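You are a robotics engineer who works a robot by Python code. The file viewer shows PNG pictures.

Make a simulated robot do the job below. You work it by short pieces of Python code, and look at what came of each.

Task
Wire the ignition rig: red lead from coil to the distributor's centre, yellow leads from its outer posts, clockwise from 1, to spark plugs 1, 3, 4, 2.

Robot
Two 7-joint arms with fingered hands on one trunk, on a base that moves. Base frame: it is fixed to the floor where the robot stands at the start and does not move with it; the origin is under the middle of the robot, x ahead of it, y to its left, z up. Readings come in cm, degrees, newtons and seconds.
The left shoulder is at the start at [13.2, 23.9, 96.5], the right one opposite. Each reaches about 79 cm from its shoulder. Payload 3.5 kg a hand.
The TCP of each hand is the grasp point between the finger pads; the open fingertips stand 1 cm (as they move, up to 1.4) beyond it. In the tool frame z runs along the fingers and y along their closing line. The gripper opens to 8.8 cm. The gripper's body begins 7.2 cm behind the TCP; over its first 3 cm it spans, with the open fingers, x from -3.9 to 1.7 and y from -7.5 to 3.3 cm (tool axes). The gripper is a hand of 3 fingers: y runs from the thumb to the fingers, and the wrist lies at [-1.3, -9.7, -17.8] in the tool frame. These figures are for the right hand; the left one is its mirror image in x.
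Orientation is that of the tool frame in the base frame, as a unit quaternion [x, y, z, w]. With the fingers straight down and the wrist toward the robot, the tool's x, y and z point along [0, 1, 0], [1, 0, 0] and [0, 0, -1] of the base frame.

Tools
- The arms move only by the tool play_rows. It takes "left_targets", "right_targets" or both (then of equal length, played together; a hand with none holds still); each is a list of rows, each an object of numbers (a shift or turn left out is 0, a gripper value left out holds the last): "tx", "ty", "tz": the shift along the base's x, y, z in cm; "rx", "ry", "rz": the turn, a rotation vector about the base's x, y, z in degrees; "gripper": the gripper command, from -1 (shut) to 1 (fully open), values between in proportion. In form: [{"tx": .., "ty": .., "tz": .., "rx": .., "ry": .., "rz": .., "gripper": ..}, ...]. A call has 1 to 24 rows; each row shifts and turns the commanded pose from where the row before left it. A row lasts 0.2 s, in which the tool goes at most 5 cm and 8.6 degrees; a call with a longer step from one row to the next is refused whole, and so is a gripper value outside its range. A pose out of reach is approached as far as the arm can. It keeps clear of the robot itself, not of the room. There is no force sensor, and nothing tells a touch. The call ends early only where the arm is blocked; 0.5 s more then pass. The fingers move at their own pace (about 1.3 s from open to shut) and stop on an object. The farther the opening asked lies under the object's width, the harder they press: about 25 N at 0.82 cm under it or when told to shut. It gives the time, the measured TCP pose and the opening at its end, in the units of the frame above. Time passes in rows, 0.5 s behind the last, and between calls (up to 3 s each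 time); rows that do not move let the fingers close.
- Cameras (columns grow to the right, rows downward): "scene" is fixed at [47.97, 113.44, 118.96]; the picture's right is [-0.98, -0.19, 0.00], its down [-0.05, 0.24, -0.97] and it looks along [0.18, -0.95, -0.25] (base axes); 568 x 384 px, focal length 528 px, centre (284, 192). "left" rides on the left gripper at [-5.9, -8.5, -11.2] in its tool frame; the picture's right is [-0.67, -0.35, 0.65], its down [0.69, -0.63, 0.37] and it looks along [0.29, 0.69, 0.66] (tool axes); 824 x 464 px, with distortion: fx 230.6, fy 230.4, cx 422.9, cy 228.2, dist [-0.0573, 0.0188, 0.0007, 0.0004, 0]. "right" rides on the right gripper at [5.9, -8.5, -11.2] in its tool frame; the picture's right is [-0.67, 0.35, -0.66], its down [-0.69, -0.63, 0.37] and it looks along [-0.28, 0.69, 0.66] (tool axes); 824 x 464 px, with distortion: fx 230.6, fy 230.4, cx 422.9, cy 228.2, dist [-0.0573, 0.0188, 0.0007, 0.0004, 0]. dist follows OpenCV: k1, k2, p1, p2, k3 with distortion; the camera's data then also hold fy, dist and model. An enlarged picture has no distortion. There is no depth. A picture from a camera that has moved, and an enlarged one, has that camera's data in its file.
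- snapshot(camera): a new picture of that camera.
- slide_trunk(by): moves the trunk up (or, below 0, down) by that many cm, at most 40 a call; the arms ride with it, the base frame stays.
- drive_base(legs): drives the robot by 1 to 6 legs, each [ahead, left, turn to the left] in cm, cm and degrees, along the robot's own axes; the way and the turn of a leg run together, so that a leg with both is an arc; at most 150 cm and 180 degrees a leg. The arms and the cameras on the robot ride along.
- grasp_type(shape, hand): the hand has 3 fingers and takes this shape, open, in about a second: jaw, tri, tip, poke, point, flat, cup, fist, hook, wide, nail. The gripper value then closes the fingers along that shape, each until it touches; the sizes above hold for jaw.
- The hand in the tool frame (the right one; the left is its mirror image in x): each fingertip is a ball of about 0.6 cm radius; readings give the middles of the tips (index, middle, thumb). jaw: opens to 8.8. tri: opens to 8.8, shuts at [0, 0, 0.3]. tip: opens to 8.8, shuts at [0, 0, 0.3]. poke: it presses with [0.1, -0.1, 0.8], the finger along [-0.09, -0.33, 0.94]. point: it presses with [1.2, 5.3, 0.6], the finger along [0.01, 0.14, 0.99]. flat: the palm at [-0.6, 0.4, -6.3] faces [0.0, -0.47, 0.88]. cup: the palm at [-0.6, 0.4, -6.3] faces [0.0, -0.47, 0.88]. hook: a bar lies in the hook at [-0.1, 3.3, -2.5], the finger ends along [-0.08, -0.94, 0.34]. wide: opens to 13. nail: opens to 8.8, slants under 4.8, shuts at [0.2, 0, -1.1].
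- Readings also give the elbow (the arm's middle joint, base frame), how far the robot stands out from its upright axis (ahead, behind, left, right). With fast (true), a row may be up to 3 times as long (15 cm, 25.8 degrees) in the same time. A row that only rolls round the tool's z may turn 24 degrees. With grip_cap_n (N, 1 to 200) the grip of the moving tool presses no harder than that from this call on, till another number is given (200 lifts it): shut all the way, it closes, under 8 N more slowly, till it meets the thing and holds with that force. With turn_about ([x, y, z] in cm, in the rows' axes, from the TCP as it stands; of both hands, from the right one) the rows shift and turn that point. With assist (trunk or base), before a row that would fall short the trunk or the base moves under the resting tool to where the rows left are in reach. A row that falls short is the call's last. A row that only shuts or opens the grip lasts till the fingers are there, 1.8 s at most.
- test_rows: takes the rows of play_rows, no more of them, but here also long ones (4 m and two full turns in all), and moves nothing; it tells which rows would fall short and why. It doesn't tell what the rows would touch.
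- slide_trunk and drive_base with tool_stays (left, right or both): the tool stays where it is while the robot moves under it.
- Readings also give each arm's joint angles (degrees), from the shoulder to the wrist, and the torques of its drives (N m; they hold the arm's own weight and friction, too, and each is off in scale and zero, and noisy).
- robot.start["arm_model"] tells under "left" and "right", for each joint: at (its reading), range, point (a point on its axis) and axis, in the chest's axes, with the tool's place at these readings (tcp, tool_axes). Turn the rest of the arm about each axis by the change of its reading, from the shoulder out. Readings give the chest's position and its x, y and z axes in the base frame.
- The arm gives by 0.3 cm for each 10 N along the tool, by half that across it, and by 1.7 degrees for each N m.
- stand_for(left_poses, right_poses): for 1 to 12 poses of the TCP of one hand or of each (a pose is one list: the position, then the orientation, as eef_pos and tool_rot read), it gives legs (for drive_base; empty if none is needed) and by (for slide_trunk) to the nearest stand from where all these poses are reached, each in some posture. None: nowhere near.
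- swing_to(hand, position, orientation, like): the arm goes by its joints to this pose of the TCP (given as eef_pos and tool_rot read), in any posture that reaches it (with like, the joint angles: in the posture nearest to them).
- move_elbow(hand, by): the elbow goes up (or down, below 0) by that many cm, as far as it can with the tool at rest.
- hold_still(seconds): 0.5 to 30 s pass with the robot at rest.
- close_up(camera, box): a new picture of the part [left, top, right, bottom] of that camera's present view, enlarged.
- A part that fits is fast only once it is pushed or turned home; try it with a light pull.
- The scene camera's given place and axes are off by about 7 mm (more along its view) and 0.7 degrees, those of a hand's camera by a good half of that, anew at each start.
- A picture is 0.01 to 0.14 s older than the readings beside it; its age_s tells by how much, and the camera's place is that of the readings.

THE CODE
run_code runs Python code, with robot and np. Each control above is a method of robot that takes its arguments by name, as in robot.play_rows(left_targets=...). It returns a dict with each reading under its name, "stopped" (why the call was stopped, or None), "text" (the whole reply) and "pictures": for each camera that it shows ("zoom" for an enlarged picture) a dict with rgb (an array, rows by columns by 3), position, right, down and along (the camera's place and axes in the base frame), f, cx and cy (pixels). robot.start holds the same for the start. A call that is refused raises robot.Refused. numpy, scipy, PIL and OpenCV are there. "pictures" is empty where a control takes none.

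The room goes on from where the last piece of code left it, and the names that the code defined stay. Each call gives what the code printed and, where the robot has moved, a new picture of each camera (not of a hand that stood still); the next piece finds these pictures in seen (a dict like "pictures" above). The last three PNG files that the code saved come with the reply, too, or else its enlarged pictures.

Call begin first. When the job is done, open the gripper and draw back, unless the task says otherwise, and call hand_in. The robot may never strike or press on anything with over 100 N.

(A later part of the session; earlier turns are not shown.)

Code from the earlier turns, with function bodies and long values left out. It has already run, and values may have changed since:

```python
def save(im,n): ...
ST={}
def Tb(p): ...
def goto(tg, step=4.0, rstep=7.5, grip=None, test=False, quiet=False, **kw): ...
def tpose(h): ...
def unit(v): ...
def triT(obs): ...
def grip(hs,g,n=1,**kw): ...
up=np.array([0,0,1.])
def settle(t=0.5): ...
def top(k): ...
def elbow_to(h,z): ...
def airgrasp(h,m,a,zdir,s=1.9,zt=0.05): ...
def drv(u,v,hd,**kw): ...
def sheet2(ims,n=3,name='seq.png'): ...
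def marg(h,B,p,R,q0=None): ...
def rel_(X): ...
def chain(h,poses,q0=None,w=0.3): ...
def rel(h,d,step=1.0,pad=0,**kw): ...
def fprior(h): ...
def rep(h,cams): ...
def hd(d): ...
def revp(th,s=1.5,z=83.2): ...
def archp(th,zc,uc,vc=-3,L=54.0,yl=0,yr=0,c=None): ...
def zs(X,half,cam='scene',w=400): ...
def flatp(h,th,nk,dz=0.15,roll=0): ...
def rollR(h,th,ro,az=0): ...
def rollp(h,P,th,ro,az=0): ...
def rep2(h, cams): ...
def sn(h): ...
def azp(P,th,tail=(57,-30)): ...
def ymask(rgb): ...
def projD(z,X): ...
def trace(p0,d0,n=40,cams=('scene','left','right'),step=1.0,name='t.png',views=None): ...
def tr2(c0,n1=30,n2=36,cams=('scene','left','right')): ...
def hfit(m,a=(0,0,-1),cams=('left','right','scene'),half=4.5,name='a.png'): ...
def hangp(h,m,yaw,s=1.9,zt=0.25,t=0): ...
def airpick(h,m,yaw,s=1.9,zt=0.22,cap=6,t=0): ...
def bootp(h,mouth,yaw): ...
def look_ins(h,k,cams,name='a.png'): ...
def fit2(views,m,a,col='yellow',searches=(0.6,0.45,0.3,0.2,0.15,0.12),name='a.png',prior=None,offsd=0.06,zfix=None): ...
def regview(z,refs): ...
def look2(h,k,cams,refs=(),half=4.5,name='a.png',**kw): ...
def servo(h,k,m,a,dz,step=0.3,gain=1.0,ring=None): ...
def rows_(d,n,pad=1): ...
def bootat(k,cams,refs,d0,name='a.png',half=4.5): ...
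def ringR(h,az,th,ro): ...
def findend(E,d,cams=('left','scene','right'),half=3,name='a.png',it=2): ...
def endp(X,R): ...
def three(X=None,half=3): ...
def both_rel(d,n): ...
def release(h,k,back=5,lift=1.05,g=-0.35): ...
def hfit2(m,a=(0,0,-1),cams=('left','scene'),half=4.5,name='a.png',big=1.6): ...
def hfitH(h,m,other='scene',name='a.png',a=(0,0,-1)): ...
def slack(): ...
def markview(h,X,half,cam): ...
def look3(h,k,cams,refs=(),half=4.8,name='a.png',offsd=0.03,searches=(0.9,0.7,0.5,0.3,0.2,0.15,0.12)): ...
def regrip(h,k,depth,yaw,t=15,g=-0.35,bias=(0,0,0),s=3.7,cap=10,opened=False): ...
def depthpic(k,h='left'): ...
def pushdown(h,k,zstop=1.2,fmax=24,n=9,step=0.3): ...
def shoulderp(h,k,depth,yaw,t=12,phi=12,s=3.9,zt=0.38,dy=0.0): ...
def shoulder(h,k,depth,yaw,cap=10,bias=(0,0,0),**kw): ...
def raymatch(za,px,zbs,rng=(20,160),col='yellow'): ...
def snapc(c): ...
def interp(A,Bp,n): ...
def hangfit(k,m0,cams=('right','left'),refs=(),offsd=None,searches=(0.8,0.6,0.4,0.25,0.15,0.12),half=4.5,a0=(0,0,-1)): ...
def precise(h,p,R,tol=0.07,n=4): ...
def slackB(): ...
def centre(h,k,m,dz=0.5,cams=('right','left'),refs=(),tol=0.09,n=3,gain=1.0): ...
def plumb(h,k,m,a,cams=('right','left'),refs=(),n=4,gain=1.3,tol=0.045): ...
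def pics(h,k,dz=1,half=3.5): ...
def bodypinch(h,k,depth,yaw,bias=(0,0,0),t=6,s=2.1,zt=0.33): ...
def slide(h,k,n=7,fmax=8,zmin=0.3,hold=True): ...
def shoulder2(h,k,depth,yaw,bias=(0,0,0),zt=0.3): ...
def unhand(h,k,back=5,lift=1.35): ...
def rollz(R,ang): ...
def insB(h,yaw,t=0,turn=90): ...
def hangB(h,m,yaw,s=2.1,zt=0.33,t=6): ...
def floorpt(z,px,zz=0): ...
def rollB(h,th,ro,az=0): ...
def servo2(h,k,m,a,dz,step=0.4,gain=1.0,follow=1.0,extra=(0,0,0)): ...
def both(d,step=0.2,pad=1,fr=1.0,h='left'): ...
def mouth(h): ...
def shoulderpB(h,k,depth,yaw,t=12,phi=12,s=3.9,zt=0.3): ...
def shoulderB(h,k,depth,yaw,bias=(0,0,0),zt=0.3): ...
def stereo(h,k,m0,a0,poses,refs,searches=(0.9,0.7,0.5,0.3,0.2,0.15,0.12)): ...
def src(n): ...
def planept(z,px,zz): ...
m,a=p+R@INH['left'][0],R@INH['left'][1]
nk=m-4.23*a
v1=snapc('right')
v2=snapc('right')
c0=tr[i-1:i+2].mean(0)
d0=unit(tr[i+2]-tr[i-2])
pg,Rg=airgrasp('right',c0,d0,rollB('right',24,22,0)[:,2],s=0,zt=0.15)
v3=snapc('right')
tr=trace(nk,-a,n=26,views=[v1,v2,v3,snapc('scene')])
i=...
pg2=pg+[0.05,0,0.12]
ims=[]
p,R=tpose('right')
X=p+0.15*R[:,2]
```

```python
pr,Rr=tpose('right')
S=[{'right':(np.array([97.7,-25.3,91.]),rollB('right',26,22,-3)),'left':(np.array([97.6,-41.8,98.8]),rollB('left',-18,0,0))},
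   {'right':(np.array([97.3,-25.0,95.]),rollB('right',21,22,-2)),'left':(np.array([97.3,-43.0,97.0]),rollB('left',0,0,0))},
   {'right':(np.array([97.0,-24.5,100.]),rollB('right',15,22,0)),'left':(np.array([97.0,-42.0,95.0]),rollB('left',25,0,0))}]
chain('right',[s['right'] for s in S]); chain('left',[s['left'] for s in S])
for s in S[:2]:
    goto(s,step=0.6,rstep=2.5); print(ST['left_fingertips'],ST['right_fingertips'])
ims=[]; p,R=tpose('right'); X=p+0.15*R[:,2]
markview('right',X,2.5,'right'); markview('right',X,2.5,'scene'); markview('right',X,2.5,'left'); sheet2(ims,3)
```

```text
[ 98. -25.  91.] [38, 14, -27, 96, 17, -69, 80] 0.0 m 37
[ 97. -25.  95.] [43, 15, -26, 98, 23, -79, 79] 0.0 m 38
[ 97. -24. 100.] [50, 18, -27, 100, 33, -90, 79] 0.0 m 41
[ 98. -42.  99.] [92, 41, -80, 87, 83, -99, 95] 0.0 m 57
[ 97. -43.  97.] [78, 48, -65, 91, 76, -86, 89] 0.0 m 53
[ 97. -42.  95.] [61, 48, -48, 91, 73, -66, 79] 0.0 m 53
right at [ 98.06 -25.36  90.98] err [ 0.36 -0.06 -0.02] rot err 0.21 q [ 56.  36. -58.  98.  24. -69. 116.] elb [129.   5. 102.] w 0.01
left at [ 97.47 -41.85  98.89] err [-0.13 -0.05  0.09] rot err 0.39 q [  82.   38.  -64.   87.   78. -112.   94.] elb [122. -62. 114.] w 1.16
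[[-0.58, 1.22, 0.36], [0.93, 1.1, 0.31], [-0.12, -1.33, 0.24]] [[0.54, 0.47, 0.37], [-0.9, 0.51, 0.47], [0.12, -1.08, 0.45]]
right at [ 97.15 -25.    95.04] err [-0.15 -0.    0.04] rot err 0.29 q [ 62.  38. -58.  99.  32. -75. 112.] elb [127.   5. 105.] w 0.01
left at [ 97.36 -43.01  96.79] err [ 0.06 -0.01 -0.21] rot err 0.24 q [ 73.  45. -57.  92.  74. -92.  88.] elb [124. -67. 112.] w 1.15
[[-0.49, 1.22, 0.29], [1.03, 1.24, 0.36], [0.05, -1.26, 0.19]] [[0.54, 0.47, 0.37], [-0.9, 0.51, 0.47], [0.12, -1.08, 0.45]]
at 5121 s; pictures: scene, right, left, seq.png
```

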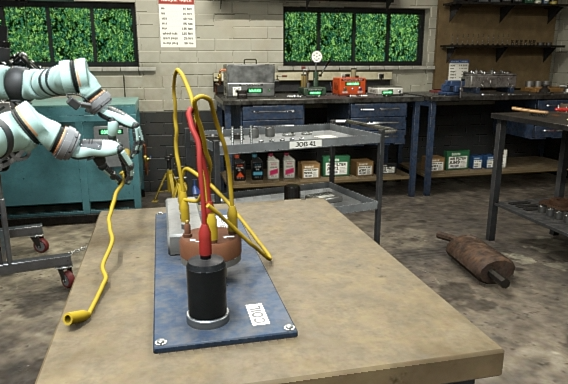

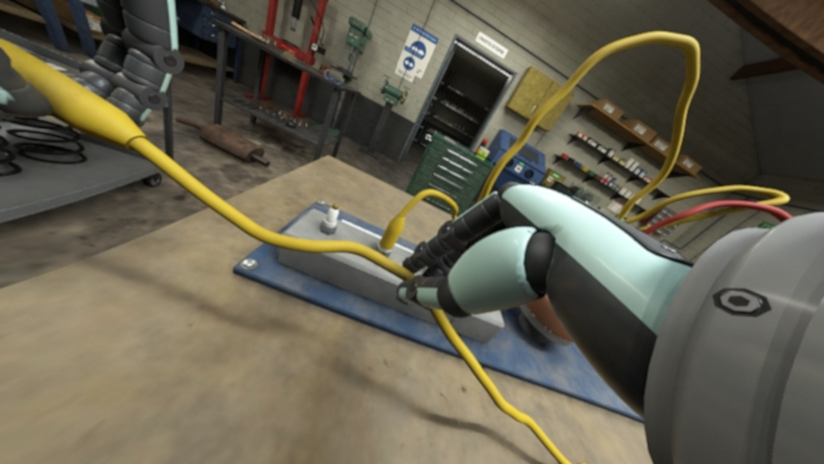

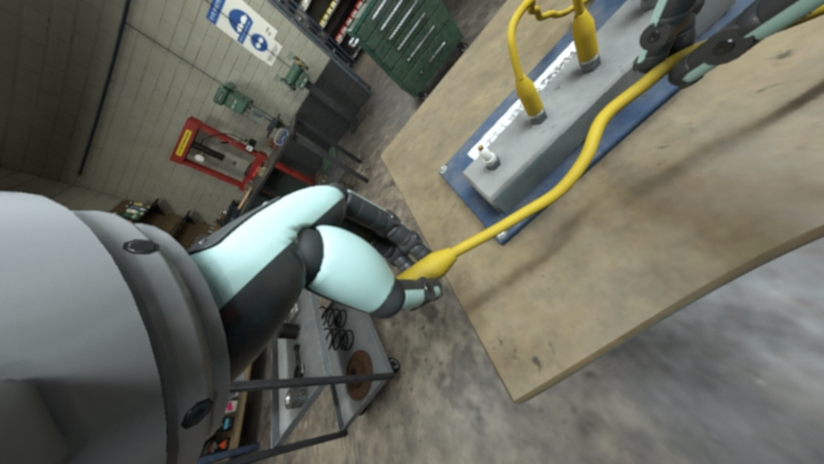

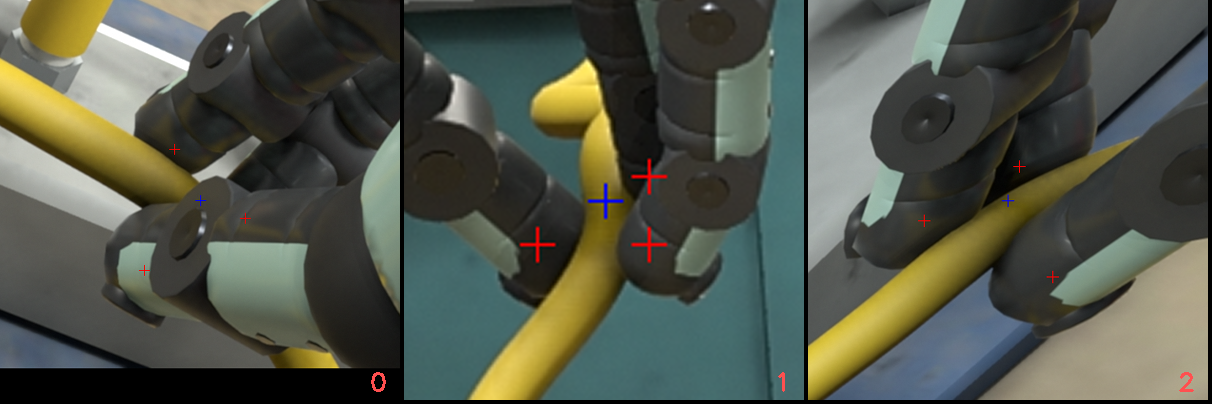

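```python
s={'right':(np.array([96.0,-24.5,100.]),rollB('right',15,22,4)),'left':(np.array([96.5,-42.0,95.0]),rollB('left',25,0,0))}
goto(s,step=0.6,rstep=2.5); print(ST['left_fingertips'],ST['right_fingertips'])
ims=[]; p,R=tpose('right'); X=p+0.15*R[:,2]
markview('right',X,2.5,'right'); markview('right',X,2.5,'scene'); p,R=tpose('left'); markview('left',p,3.5,'left'); sheet2(ims,3)
```

```text
right at [ 95.86 -24.53 100.  ] err [-0.14 -0.03  0.  ] rot err 0.35 q [ 69.  42. -57.  99.  43. -73. 101.] elb [126.   6. 110.] w 0.01
left at [ 96.52 -41.95  95.  ] err [0.02 0.05 0.  ] rot err 0.24 q [ 61.  48. -47.  91.  72. -66.  79.] elb [127. -70. 108.] w 1.16
[[-0.49, 1.22, 0.29], [1.05, 1.11, 0.4], [-0.03, -1.3, 0.24]] [[0.54, 0.47, 0.37], [-0.9, 0.51, 0.47], [0.12, -1.08, 0.45]]
at 5124 s; pictures: scene, right, left, seq.png
```

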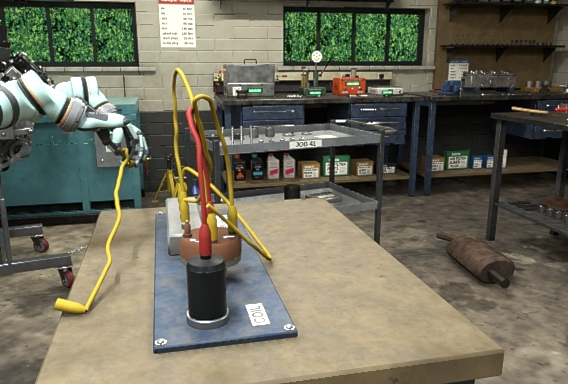

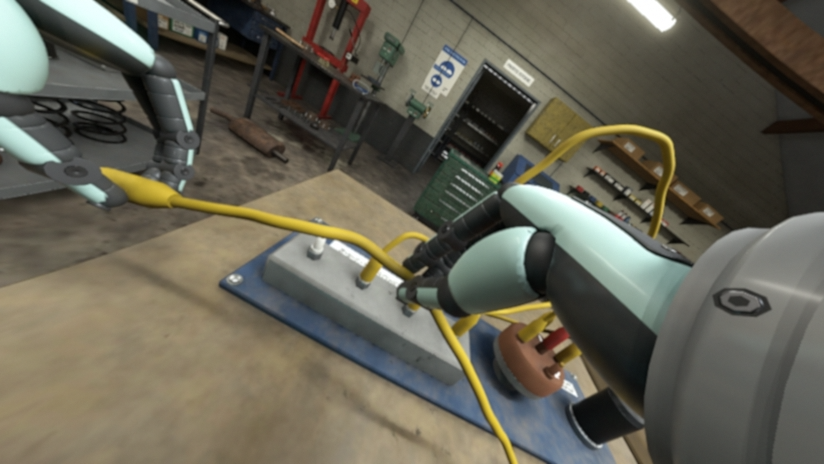

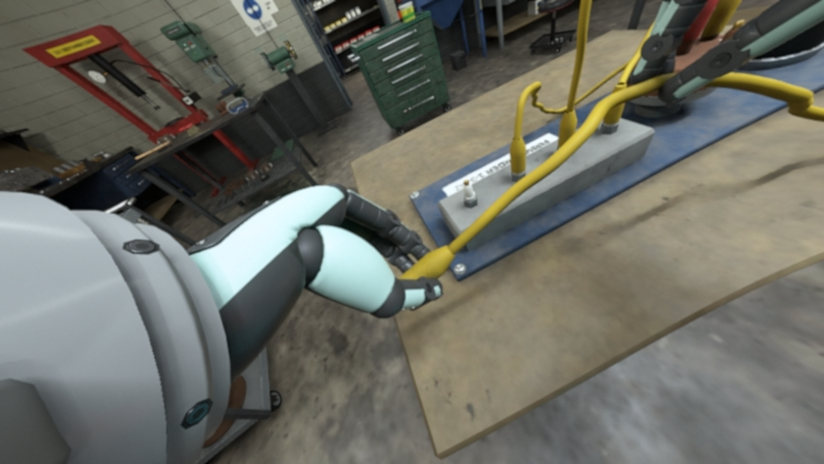

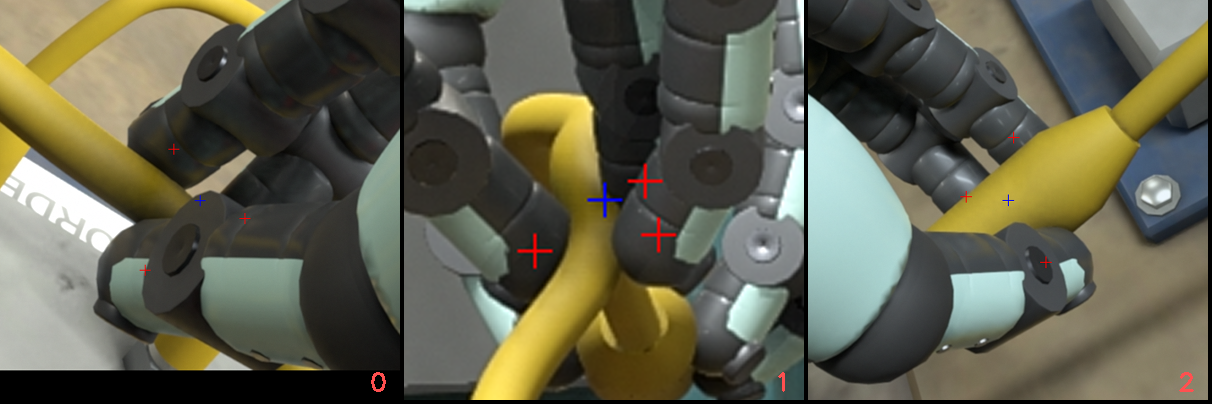

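```python
goto({'left':(np.array([96.5,-41.2,93.0]),rollB('left',35,0,0))},step=0.5,rstep=2.5)
grip('left',-0.55,2); grip('left',-0.3,2); robot.hold_still(seconds=1)
p,R=tpose('left'); goto({'left':(p-4*R[:,2]+[0,-1.5,0],R)},step=1); print(ST['right_fingertips'])
```

```text
left at [ 96.52 -41.19  93.03] err [0.02 0.01 0.03] rot err 0.38 q [ 55.  46. -44.  88.  73. -55.  73.] elb [128. -70. 106.] w 1.28
left at [ 96.67 -44.92  96.28] err [ 0.17  0.07 -0.04] rot err 0.00 q [ 56.  53. -42.  91.  81. -57.  70.] elb [130. -73. 107.] w 3.09
[[0.54, 0.47, 0.37], [-0.9, 0.51, 0.47], [0.12, -1.08, 0.45]]
at 5130 s; pictures: scene, left
```

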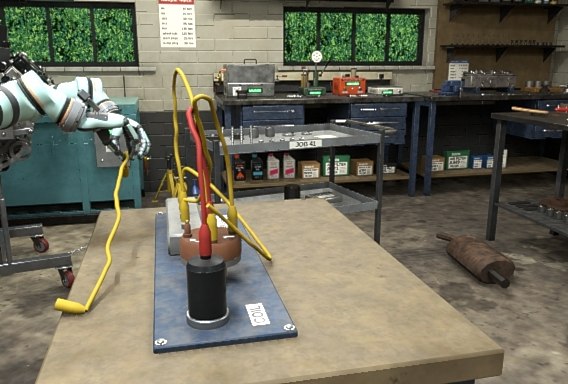

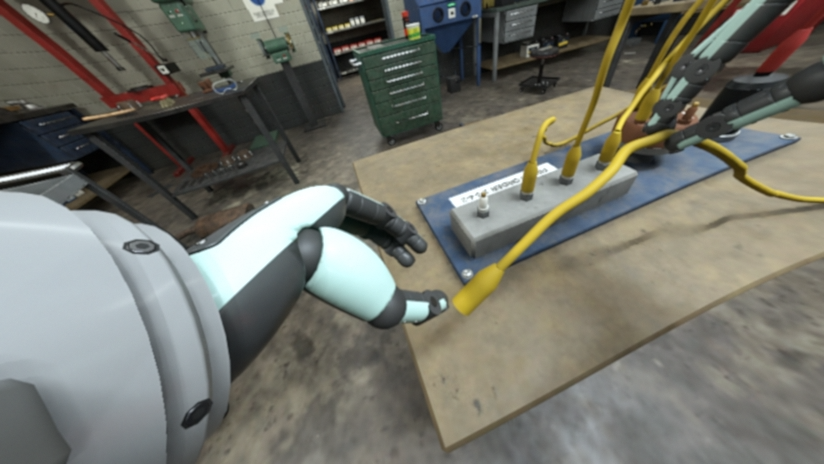

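```python
goto({'left':(np.array([106,-48,99.]),insB('left',35,10,70))},step=2,rstep=6)
Q=[(np.array([96,-21.5,107.]),rollB('right',12,22,4)),(np.array([96.5,-16,114.]),rollB('right',8,22,3)),(np.array([97,-11,119.]),rollB('right',4,22,2)),(np.array([97,-9,124.]),rollB('right',0,22,0))]
chain('right',Q)
for q_ in Q[:2]: goto({'right':q_},step=0.8,rstep=2); print(ST['right_fingertips'])
```

```text
left at [105.91 -48.01  98.96] err [-0.09 -0.01 -0.04] rot err 0.37 q [ 22.  49. -21. 129.  33. -69. 133.] elb [142. -76.  98.] w 3.09
[ 96. -22. 107.] [68, 41, -42, 101, 54, -86, 89] 0.0 m 43
[ 96. -16. 114.] [81, 57, -50, 103, 69, -84, 89] 0.0 m 41
[ 97. -11. 119.] [91, 67, -57, 102, 78, -80, 84] 0.0 m 42
[ 97.  -9. 124.] [100, 68, -61, 98, 85, -85, 80] 0.0 m 46
right at [ 96.06 -21.49 106.96] err [ 0.06  0.01 -0.04] rot err 0.55 q [ 75.  48. -54. 102.  56. -79.  96.] elb [126.   8. 114.] w 0.01
[[0.54, 0.47, 0.37], [-0.9, 0.51, 0.47], [0.12, -1.08, 0.45]]
right at [ 96.38 -15.96 114.06] err [-0.12  0.04  0.06] rot err 0.33 q [ 82.  58. -51. 104.  69. -83.  90.] elb [128.  11. 119.] w 0.01
[[0.54, 0.47, 0.37], [-0.9, 0.51, 0.47], [0.12, -1.08, 0.45]]
at 5140 s; pictures: scene, right, left
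```

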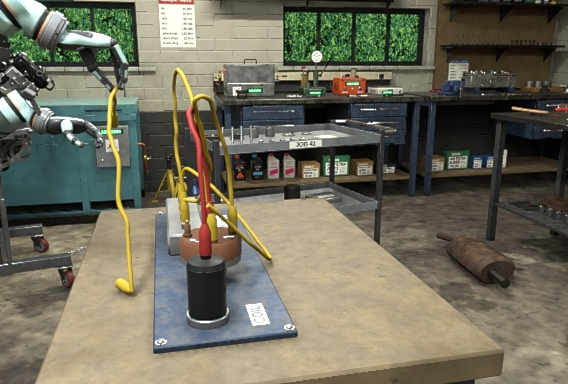

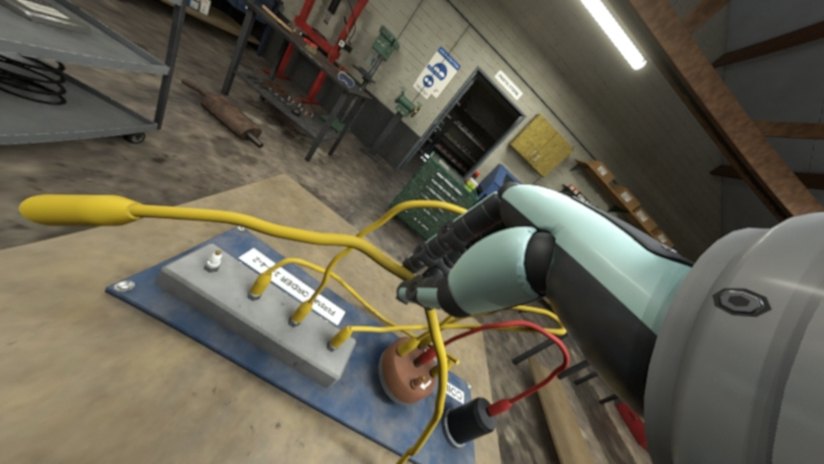

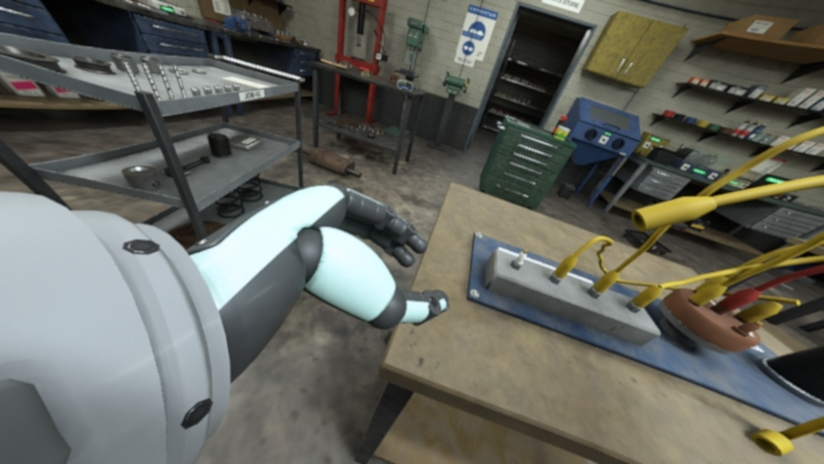

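```python
Q=[(np.array([97,-14,119.]),rollB('right',2,22,2)),(np.array([97,-14,123.]),rollB('right',-8,22,0))]
chain('right',Q)
for q_ in Q: goto({'right':q_},step=0.7,rstep=2); print(ST['right_fingertips'])
robot.hold_still(seconds=2)
```

```text
[ 97. -14. 119.] [94, 63, -60, 102, 78, -84, 88] 0.0 m 42
[ 97. -14. 123.] [106, 60, -68, 97, 83, -92, 86] 0.0 m 47
right at [ 96.96 -14.   119.01] err [-0.04 -0.    0.01] rot err 0.11 q [ 88.  60. -51. 102.  77. -91.  86.] elb [128.  11. 122.] w 0.01
[[0.54, 0.47, 0.37], [-0.9, 0.51, 0.47], [0.12, -1.08, 0.45]]
right at [ 96.93 -13.98 122.98] err [-0.07  0.02 -0.02] rot err 0.45 q [  97.   56.  -54.   97.   82. -102.   85.] elb [127.   8. 125.] w 0.01
[[0.54, 0.47, 0.37], [-0.9, 0.51, 0.47], [0.12, -1.08, 0.45]]
at 5147 s; pictures: scene, right
```

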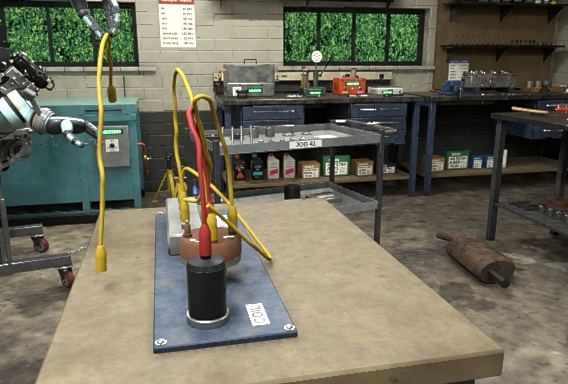

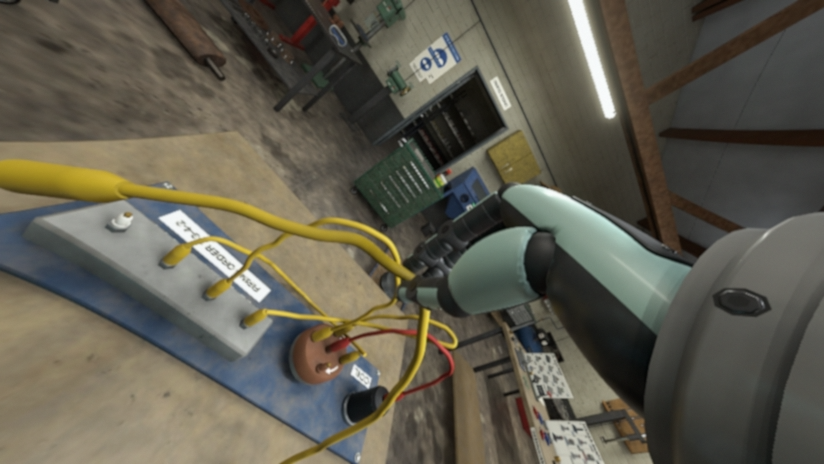

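```python
goto({'left':(np.array([110,-40,99.]),insB('left',30,0,85))},step=2,rstep=6); settle(1)
zl=snapc('left'); zsx=snapc('scene'); zr=snapc('right')
save(np.vstack([zl['rgb'],zr['rgb']]),'b.png')
```

```text
left at [109.85 -40.02  99.05] err [-0.15 -0.02  0.05] rot err 0.53 q [  9.  30. -24. 128.   2. -41. 133.] elb [148. -68.  90.] w 3.09
at 5154 s; pictures: scene, left, b.png
```

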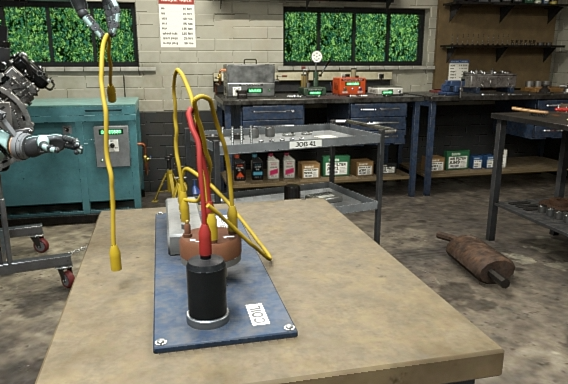

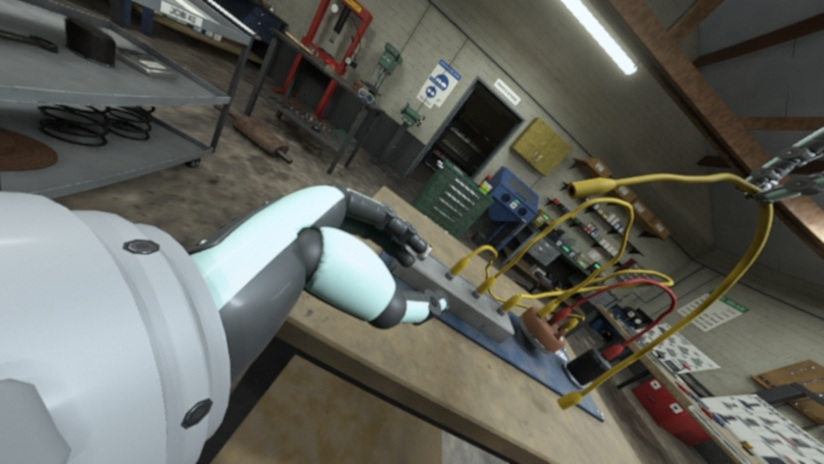

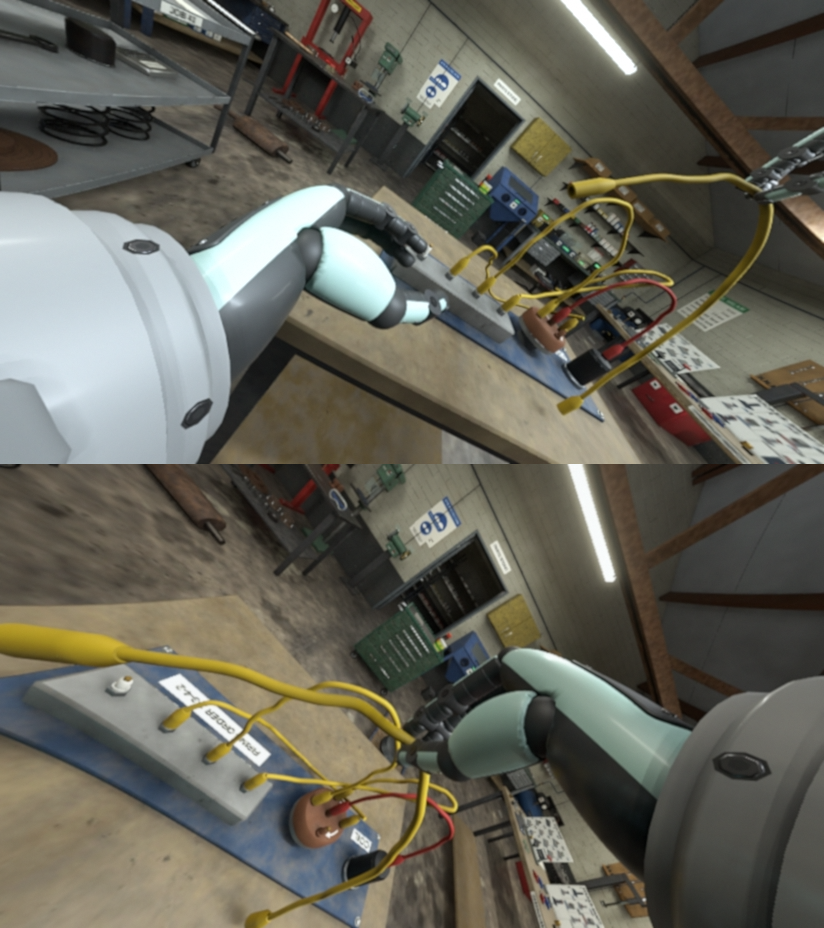

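```python
robot.hold_still(seconds=12)
zl=snapc('left'); zsx=snapc('scene'); zr=snapc('right')
print(triT([(zl,(560,406)),(zsx,(110,271))]),triT([(zl,(570,190)),(zsx,(112,101))]))
mL=triT([(zl,(560,406)),(zsx,(110,271))])[0]; mS=triT([(zl,(570,190)),(zsx,(112,101))])[0]
mL,aL=hfit2(mL,cams=('left','scene'),name='a.png')
mS,aS=hfit2(mS,a=(0,-0.6,-0.8),cams=('left','scene'),name='b.png')
pr=tpose('right')[0]; print(mL-pr,mS-pr)
print(ST['chest position'] if 'chest position' in ST else [k for k in ST if 'chest' in k])
```

```text
(array([98.11, -0.16, 85.12]), array([0.35, 0.35])) (array([ 98.65, -30.36, 110.34]), array([0.13, 0.13]))
   fit n [80, 78] med 0.018 off [[0.03, 0.1], [-0.01, -0.02]]
mouth [97.87  0.07 85.21] axis [-0.01  0.01 -1.  ]
   fit n [79, 83] med 0.042 off [[0.04, -0.01], [0.0, 0.04]]
mouth [ 98.53 -30.05 110.5 ] axis [ 0.03 -0.66 -0.75]
[  0.89  14.   -37.72] [  1.55 -16.12 -12.43]
[156.44, 34.61, 117.16]
at 5169 s; pictures: scene, a.png, b.png
```

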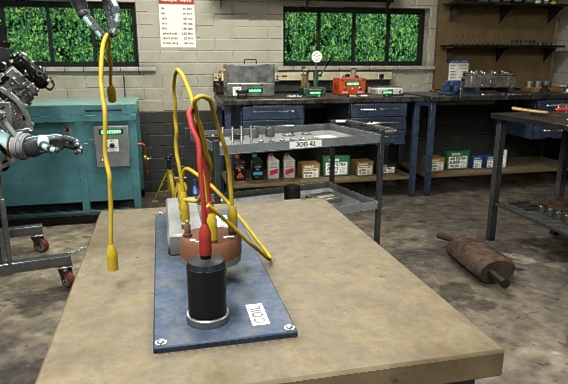

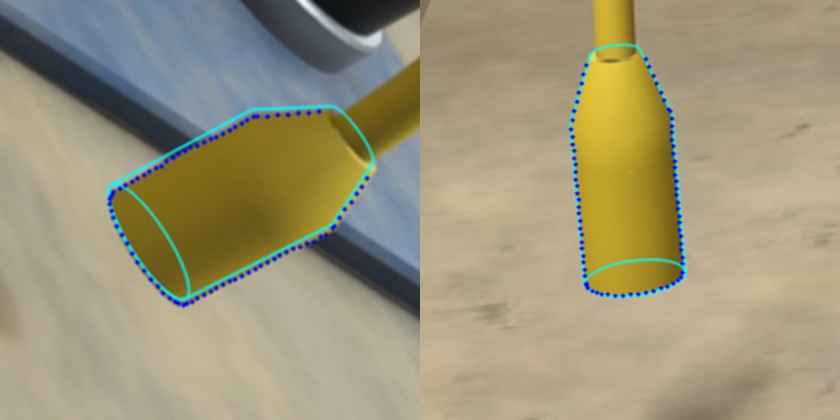

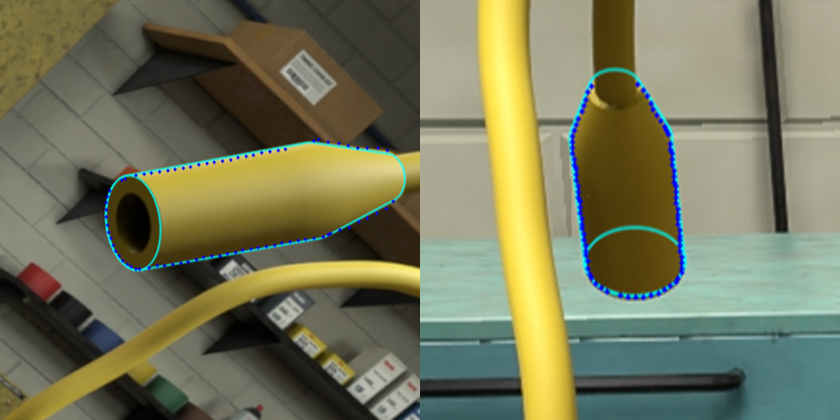

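```python
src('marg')
qr=np.array(ST['right_joint angles']); ql=np.array(ST['left_joint angles'])
print(qr,ql)
print([ (j['range']) for j in robot.start['arm_model']['right']['joints']] if isinstance(robot.start['arm_model']['right'],dict) and 'joints' in robot.start['arm_model']['right'] else robot.start['arm_model']['right'])
```

```text
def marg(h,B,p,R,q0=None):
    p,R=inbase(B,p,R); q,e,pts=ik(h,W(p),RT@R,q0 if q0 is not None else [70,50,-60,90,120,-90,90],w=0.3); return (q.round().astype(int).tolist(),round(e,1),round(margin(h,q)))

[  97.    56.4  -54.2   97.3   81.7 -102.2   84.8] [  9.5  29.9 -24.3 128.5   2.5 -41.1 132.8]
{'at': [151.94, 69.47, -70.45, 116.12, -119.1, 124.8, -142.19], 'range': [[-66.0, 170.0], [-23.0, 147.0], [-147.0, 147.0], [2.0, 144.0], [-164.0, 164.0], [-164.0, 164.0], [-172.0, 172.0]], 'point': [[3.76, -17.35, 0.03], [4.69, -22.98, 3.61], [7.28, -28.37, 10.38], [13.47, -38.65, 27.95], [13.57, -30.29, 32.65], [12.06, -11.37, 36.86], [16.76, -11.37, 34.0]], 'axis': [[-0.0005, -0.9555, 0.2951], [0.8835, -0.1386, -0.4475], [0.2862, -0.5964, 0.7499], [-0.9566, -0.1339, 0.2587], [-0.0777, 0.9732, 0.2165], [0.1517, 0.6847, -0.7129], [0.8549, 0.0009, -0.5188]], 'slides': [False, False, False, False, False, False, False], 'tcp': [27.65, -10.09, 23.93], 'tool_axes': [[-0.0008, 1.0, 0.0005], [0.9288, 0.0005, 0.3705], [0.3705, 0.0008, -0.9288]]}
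at 5169 s; pictures: none, as the robot has not moved
```

```python
for B in [(143,-10,-171),(143,-14,-171),(143,-18,-175),(146,-16,-175),(141,-20,-178)]:
    print(B)
    for nm,h,p_,R_,q0 in [('hold dF','right',(85,-15,129),rollB('right',-25,22,0),qr),('hold dF ro35','right',(85,-15,129),rollB('right',-25,35,0),qr),('hold now','right',(97,-14,123),rollB('right',-8,22,0),qr),
        ('hold p4','right',(86,-23,109),rollB('right',-38,22,0),qr),
        ('ins dF 45','left',top('dF')+2*up,insB('left',45,5),ql),('ins dF 55','left',top('dF')+2*up,insB('left',55,12),ql),('ins p4 50','left',top('p4')+2*up,insB('left',50,5),ql),('park','left',(102,-36,98),insB('left',45,5),ql)]:
        print('   ',nm,marg(h,B,np.array(p_,float),R_,q0))
```

```text
(143, -10, -171)
    hold dF ([130, 34, -86, 75, 102, -114, 96], np.float64(0.0), 40)
    hold dF ro35 ([127, 39, -85, 89, 87, -113, 102], np.float64(0.0), 43)
    hold now ([141, 46, -95, 113, 111, -108, 133], np.float64(0.0), 29)
    hold p4 ([116, 10, -96, 65, 92, -117, 107], np.float64(0.0), 33)
    ins dF 45 ([32, -22, -28, 69, -61, -35, 157], np.float64(2.0), 1)
    ins dF 55 ([38, -22, -34, 66, -51, -58, 163], np.float64(3.1), 1)
    ins p4 50 ([19, 4, -3, 95, 21, -24, 83], np.float64(0.0), 27)
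    park ([-7, 13, 0, 131, 42, -38, 82], np.float64(0.0), 13)
(143, -14, -171)
    hold dF ([130, 42, -87, 83, 102, -114, 96], np.float64(0.0), 40)
    hold dF ro35 ([126, 46, -84, 96, 87, -112, 102], np.float64(0.0), 44)
    hold now ([140, 54, -94, 119, 109, -108, 132], np.float64(0.0), 25)
    hold p4 ([118, 18, -100, 78, 94, -116, 111], np.float64(0.0), 41)
    ins dF 45 ([39, -22, -33, 59, -63, -42, 171], np.float64(3.8), 1)
    ins dF 55 ([45, -22, -36, 55, -50, -63, 171], np.float64(6.9), 1)
    ins p4 50 ([19, -1, -5, 95, 10, -24, 89], np.float64(0.0), 22)
    park ([-7, 9, -6, 133, 31, -39, 86], np.float64(0.0), 11)
(143, -18, -175)
    hold dF ([128, 44, -84, 86, 99, -111, 93], np.float64(0.0), 42)
    hold dF ro35 ([123, 48, -81, 98, 83, -109, 97], np.float64(0.0), 46)
    hold now ([136, 57, -90, 122, 106, -107, 128], np.float64(0.0), 22)
    hold p4 ([118, 20, -98, 83, 91, -115, 110], np.float64(0.0), 43)
    ins dF 45 ([43, -22, -30, 54, -67, -46, 171], np.float64(7.4), 1)
    ins dF 55 ([49, -22, -32, 49, -53, -66, 171], np.float64(11.1), 1)
    ins p4 50 ([16, -5, -5, 98, 0, -24, 95], np.float64(0.0), 18)
    park ([-11, 4, -10, 136, 19, -38, 90], np.float64(0.0), 8)
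(146, -16, -175)
    hold dF ([125, 37, -80, 74, 94, -110, 87], np.float64(0.0), 45)
    hold dF ro35 ([119, 42, -77, 88, 78, -107, 91], np.float64(0.0), 51)
    hold now ([132, 53, -89, 114, 103, -106, 124], np.float64(0.0), 30)
    hold p4 ([111, 15, -91, 70, 82, -114, 101], np.float64(0.0), 38)
    ins dF 45 ([46, -22, -23, 50, -70, -41, 171], np.float64(6.5), 1)
    ins dF 55 ([53, -22, -25, 45, -56, -60, 171], np.float64(9.7), 1)
    ins p4 50 ([21, -3, -1, 92, 6, -23, 91], np.float64(0.0), 20)
    park ([-5, 6, -6, 131, 25, -39, 89], np.float64(0.0), 13)
(141, -20, -178)
    hold dF ([129, 45, -84, 90, 100, -111, 94], np.float64(0.0), 41)
    hold dF ro35 ([124, 49, -80, 102, 84, -109, 98], np.float64(0.0), 42)
    hold now ([137, 59, -89, 125, 106, -106, 128], np.float64(0.0), 19)
    hold p4 ([120, 20, -100, 88, 92, -114, 113], np.float64(0.0), 43)
    ins dF 45 ([39, -22, -32, 57, -66, -51, 171], np.float64(7.3), 1)
    ins dF 55 ([46, -22, -33, 52, -53, -70, 171], np.float64(11.3), 1)
    ins p4 50 ([10, -7, -6, 104, -5, -25, 98], np.float64(0.0), 16)
    park ([-18, 3, -13, 140, 13, -35, 91], np.float64(0.0), 4)
at 5169 s; pictures: none, as the robot has not moved
```

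```python
for B in [(143,-8,-171),(143,-2,-171),(143,4,-171),(143,2,-178),(141,0,-165)]:
    print(B)
    for nm,h,p_,R_,q0 in [('hold dF','right',(85,-15,129),rollB('right',-25,22,0),qr),('hold dF2','right',(86,-15,126),rollB('right',-15,25,0),qr),
        ('ins dF 45','left',top('dF')+2*up,insB('left',45,5),[60,10,-50,75,60,-30,60]),('ins dF 55','left',top('dF')+2*up,insB('left',55,12),[60,10,-50,75,60,-30,60]),('ins dF 45b','left',top('dF')+2*up,insB('left',45,5),ql),('ins dF 55b','left',top('dF')+2*up,insB('left',55,12),ql)]:
        print('   ',nm,marg(h,B,np.array(p_,float),R_,q0))
```

```text
(143, -8, -171)
    hold dF ([130, 30, -85, 70, 101, -115, 95], np.float64(0.0), 40)
    hold dF2 ([128, 36, -86, 84, 97, -110, 109], np.float64(0.0), 42)
    ins dF 45 ([29, -22, -26, 73, -58, -32, 150], np.float64(1.6), 1)
    ins dF 55 ([34, -22, -32, 70, -51, -55, 158], np.float64(1.9), 1)
    ins dF 45b ([29, -22, -26, 73, -58, -32, 150], np.float64(1.6), 1)
    ins dF 55b ([34, -22, -32, 70, -51, -55, 158], np.float64(1.9), 1)
(143, -2, -171)
    hold dF ([128, 15, -78, 51, 95, -117, 90], np.float64(0.0), 38)
    hold dF2 ([127, 24, -82, 69, 95, -111, 106], np.float64(0.0), 43)
    ins dF 45 ([23, -22, -20, 83, -40, -25, 124], np.float64(0.0), 1)
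    ins dF 55 ([26, -22, -26, 82, -48, -46, 142], np.float64(0.1), 1)
    ins dF 45b ([23, -22, -20, 83, -40, -25, 124], np.float64(0.0), 1)
    ins dF 55b ([26, -22, -26, 82, -48, -46, 142], np.float64(0.1), 1)
(143, 4, -171)
    hold dF ([127, -3, -55, 25, 66, -112, 76], np.float64(1.2), 20)
    hold dF2 ([125, 8, -72, 48, 85, -112, 98], np.float64(0.0), 31)
    ins dF 45 ([21, -15, -17, 90, -21, -26, 111], np.float64(0.0), 8)
    ins dF 55 ([22, -18, -21, 91, -37, -43, 129], np.float64(0.0), 5)
    ins dF 45b ([21, -15, -17, 90, -21, -26, 111], np.float64(0.0), 8)
    ins dF 55b ([22, -18, -21, 91, -37, -43, 129], np.float64(0.0), 5)
(143, 2, -178)
    hold dF ([128, -4, -56, 29, 68, -109, 75], np.float64(1.9), 19)
    hold dF2 ([125, 1, -66, 42, 78, -107, 91], np.float64(0.0), 24)
    ins dF 45 ([18, -15, -14, 95, -26, -28, 113], np.float64(0.0), 8)
    ins dF 55 ([19, -17, -19, 95, -40, -45, 131], np.float64(0.0), 6)
    ins dF 45b ([18, -15, -14, 95, -26, -28, 113], np.float64(0.0), 8)
    ins dF 55b ([19, -17, -19, 95, -40, -45, 131], np.float64(0.0), 6)
(141, 0, -165)
    hold dF ([132, 22, -88, 60, 106, -120, 99], np.float64(0.0), 38)
    hold dF2 ([132, 29, -90, 76, 103, -114, 114], np.float64(0.0), 38)
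    ins dF 45 ([21, -21, -25, 84, -34, -25, 120], np.float64(0.0), 2)
    ins dF 55 ([24, -22, -31, 84, -44, -45, 138], np.float64(0.1), 1)
    ins dF 45b ([21, -21, -25, 84, -34, -25, 120], np.float64(0.0), 2)
    ins dF 55b ([24, -22, -31, 84, -44, -45, 138], np.float64(0.1), 1)
at 5169 s; pictures: none, as the robot has not moved
```

```python
chain('right',[(np.array([95,-13,129.]),rollB('right',-18,25,0))])
goto({'right':(np.array([95,-13,129.]),rollB('right',-18,25,0))},step=0.6,rstep=1.5); print(ST['right_fingertips'])
drv(151,-17,-176,tool_stays='right'); print(tpose('right')[0],tpose('left')[0],ST['right_joint angles'],ST['right_fingertips'])
```

```text
[ 95. -13. 129.] [111, 56, -67, 87, 83, -95, 73] 0.0 m 57
right at [ 95.05 -12.95 129.09] err [0.05 0.05 0.09] rot err 0.22 q [ 104.   53.  -54.   87.   80. -104.   71.] elb [126.   6. 128.] w 0.01
[[0.54, 0.47, 0.37], [-0.9, 0.51, 0.47], [0.12, -1.08, 0.45]]
base [ 151.4  -17.2 -175.5] None
[ 94.94 -12.88 128.99] [104.31 -30.78  99.03] [114.3, 45.6, -62.3, 95.8, 95.0, -126.0, 101.8] [[0.54, 0.47, 0.37], [-0.9, 0.51, 0.47], [0.12, -1.08, 0.45]]
at 5176 s; pictures: scene, right, left
```

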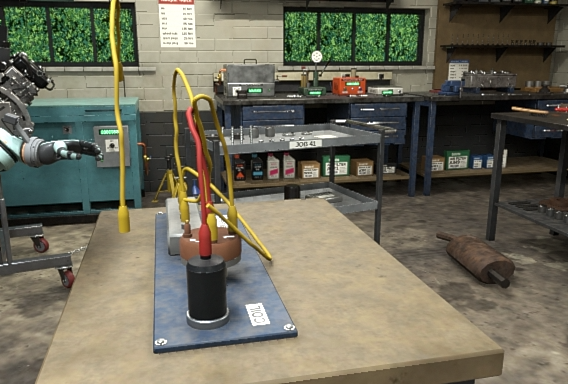

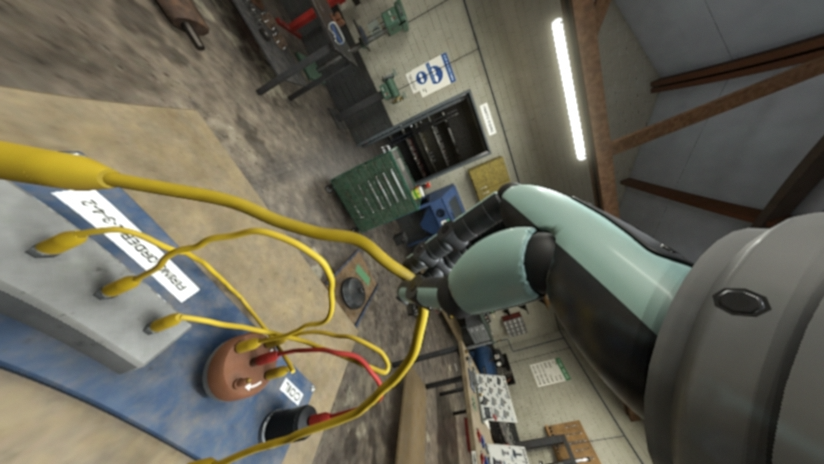

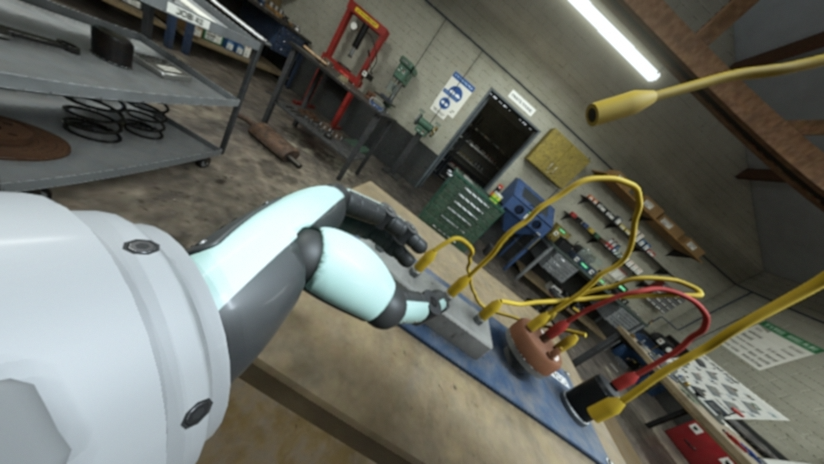

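```python
drv(144,-4,-171,tool_stays='right'); print(tpose('right')[0],tpose('left')[0],ST['right_joint angles'],ST['right_fingertips'],ST['left_joint angles'],Tb(ST['left_elbow']))
goto({'left':(top('dF')+2*up,insB('left',42,5))},test=True)
goto({'right':(np.array([85,-15,130.5]),rollB('right',-18,25,0))},test=True)
```

```text
base [ 144.    -3.3 -171.3] None
[ 94.92 -12.88 128.95] [ 98.42 -21.01  99.08] [129.9, 31.5, -74.3, 89.6, 112.5, -135.5, 124.2] [[0.54, 0.47, 0.37], [-0.9, 0.51, 0.47], [0.12, -1.08, 0.45]] [9.5, 29.9, -24.3, 128.4, 2.5, -41.1, 132.8] [140.72 -42.07  90.22]
every row is in reach
left fingertips at the last pose, as now bent (base frame): [[76.9, 33.2, 95.5], [77.0, 33.1, 94.1], [78.8, 37.0, 95.0]]
every row is in reach
right fingertips at the last pose, as now bent (base frame): [[83.6, 19.4, 130.3], [83.0, 20.8, 130.7], [84.6, 20.7, 129.8]]
at 5181 s; pictures: scene, left
```

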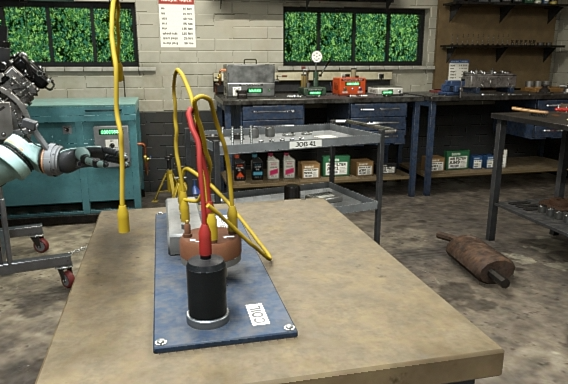

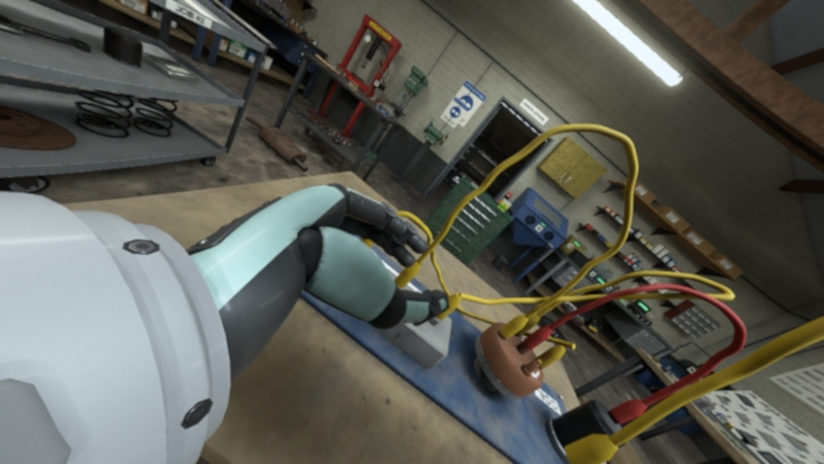

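```python
elbow_to('left',99)
goto({'right':(np.array([88,-14.5,131.5]),rollB('right',-18,25,0))},step=0.5,rstep=1.5); print(ST['right_fingertips'])
RL=insB('left',42,5)
goto({'left':(top('dF')+2.3*up-9*RL[:,2]*[1,1,0],RL)},step=1.5,rstep=4)
robot.hold_still(seconds=10)
pr=tpose('right')[0]; mL,aL=hfit2(pr+[0.9,15.3,-36.5],cams=('left','scene'),name='a.png'); print(mL-pr,mL-top('dF'))
```

```text
elbow None [135.88 -49.67  96.87] [21.5, 48.6, -41.2, 129.2, -13.6, -49.8, 170.6]
right at [ 87.95 -14.44 131.54] err [-0.05  0.06  0.04] rot err 0.13 q [ 126.   24.  -69.   68.   95. -126.  102.] elb [109.  10. 134.] w 0.01
[[0.54, 0.47, 0.37], [-0.9, 0.51, 0.47], [0.12, -1.08, 0.45]]
left at [91.59 -5.75 95.35] err [-0.11  0.12  0.06] rot err 0.20 q [ 24.   7. -40. 103. -27. -46. 150.] elb [132. -30.  88.] w 3.09
   fit n [43, 61] med 0.021 off [[-0.02, 0.06], [0.07, -0.02]]
mouth [88.67  0.66 94.71] axis [-0.    0.01 -1.  ]
[  0.75  14.85 -36.67] [ 2.97 -0.14  1.72]
at 5199 s; pictures: scene, right, left, a.png
```

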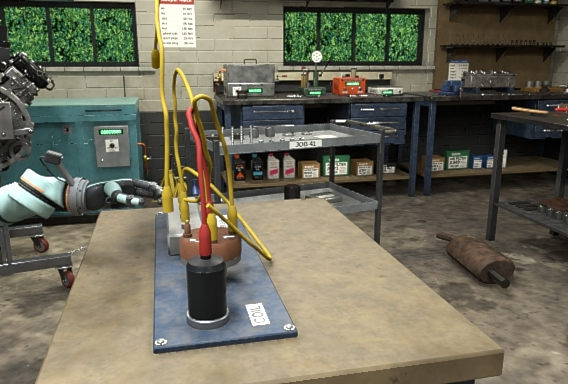

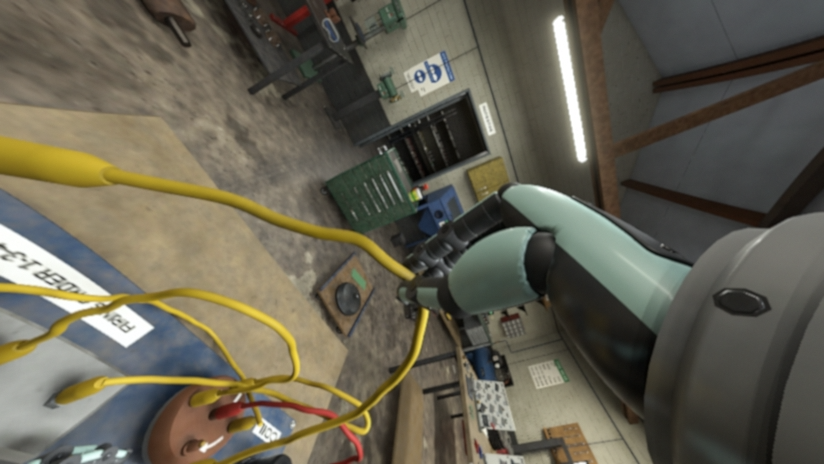

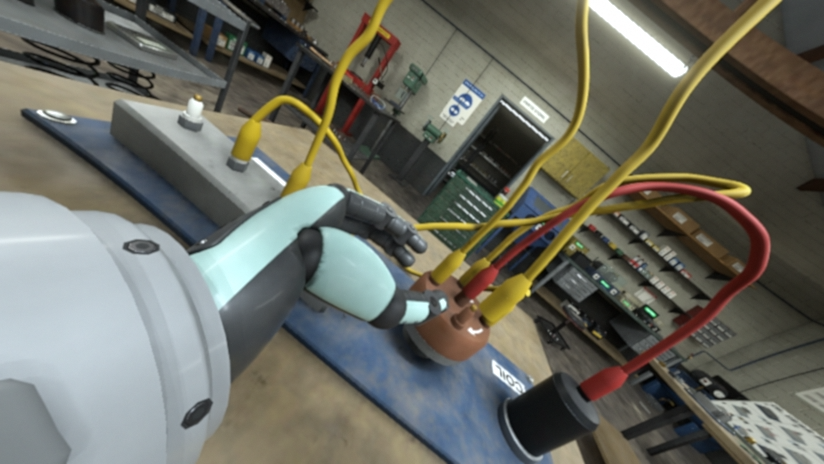

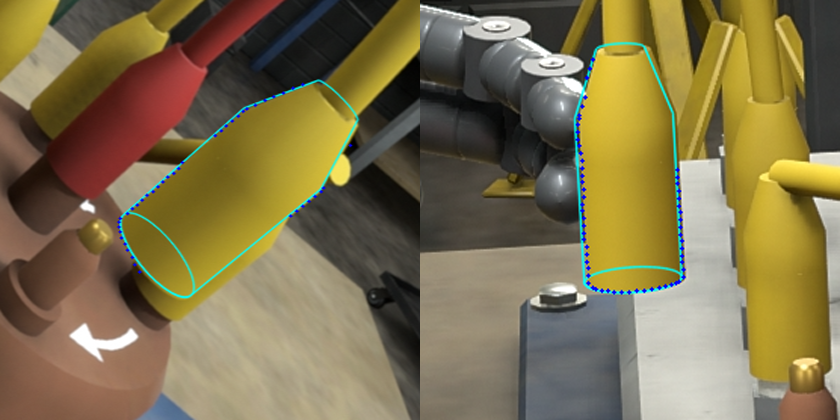

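```python
rel('right',[-2.97,0.14,-1.05],step=0.2,pad=2); robot.hold_still(seconds=8)
mL,aL=hangfit('dF',top('dF')+0.65*up,cams=('left','scene'),refs=('dF',))
print(tpose('right')[0])
```

```text
left []
    scene []
   fit n [70, 35] med 0.016 off [[-0.0, 0.01], [0.05, -0.13]]
mouth-top [ 0.13 -0.1   0.55] axis [ 0.02 -0.01 -1.  ]
[ 85.07 -14.36 130.29]
at 5211 s; pictures: scene, right, a.png
```

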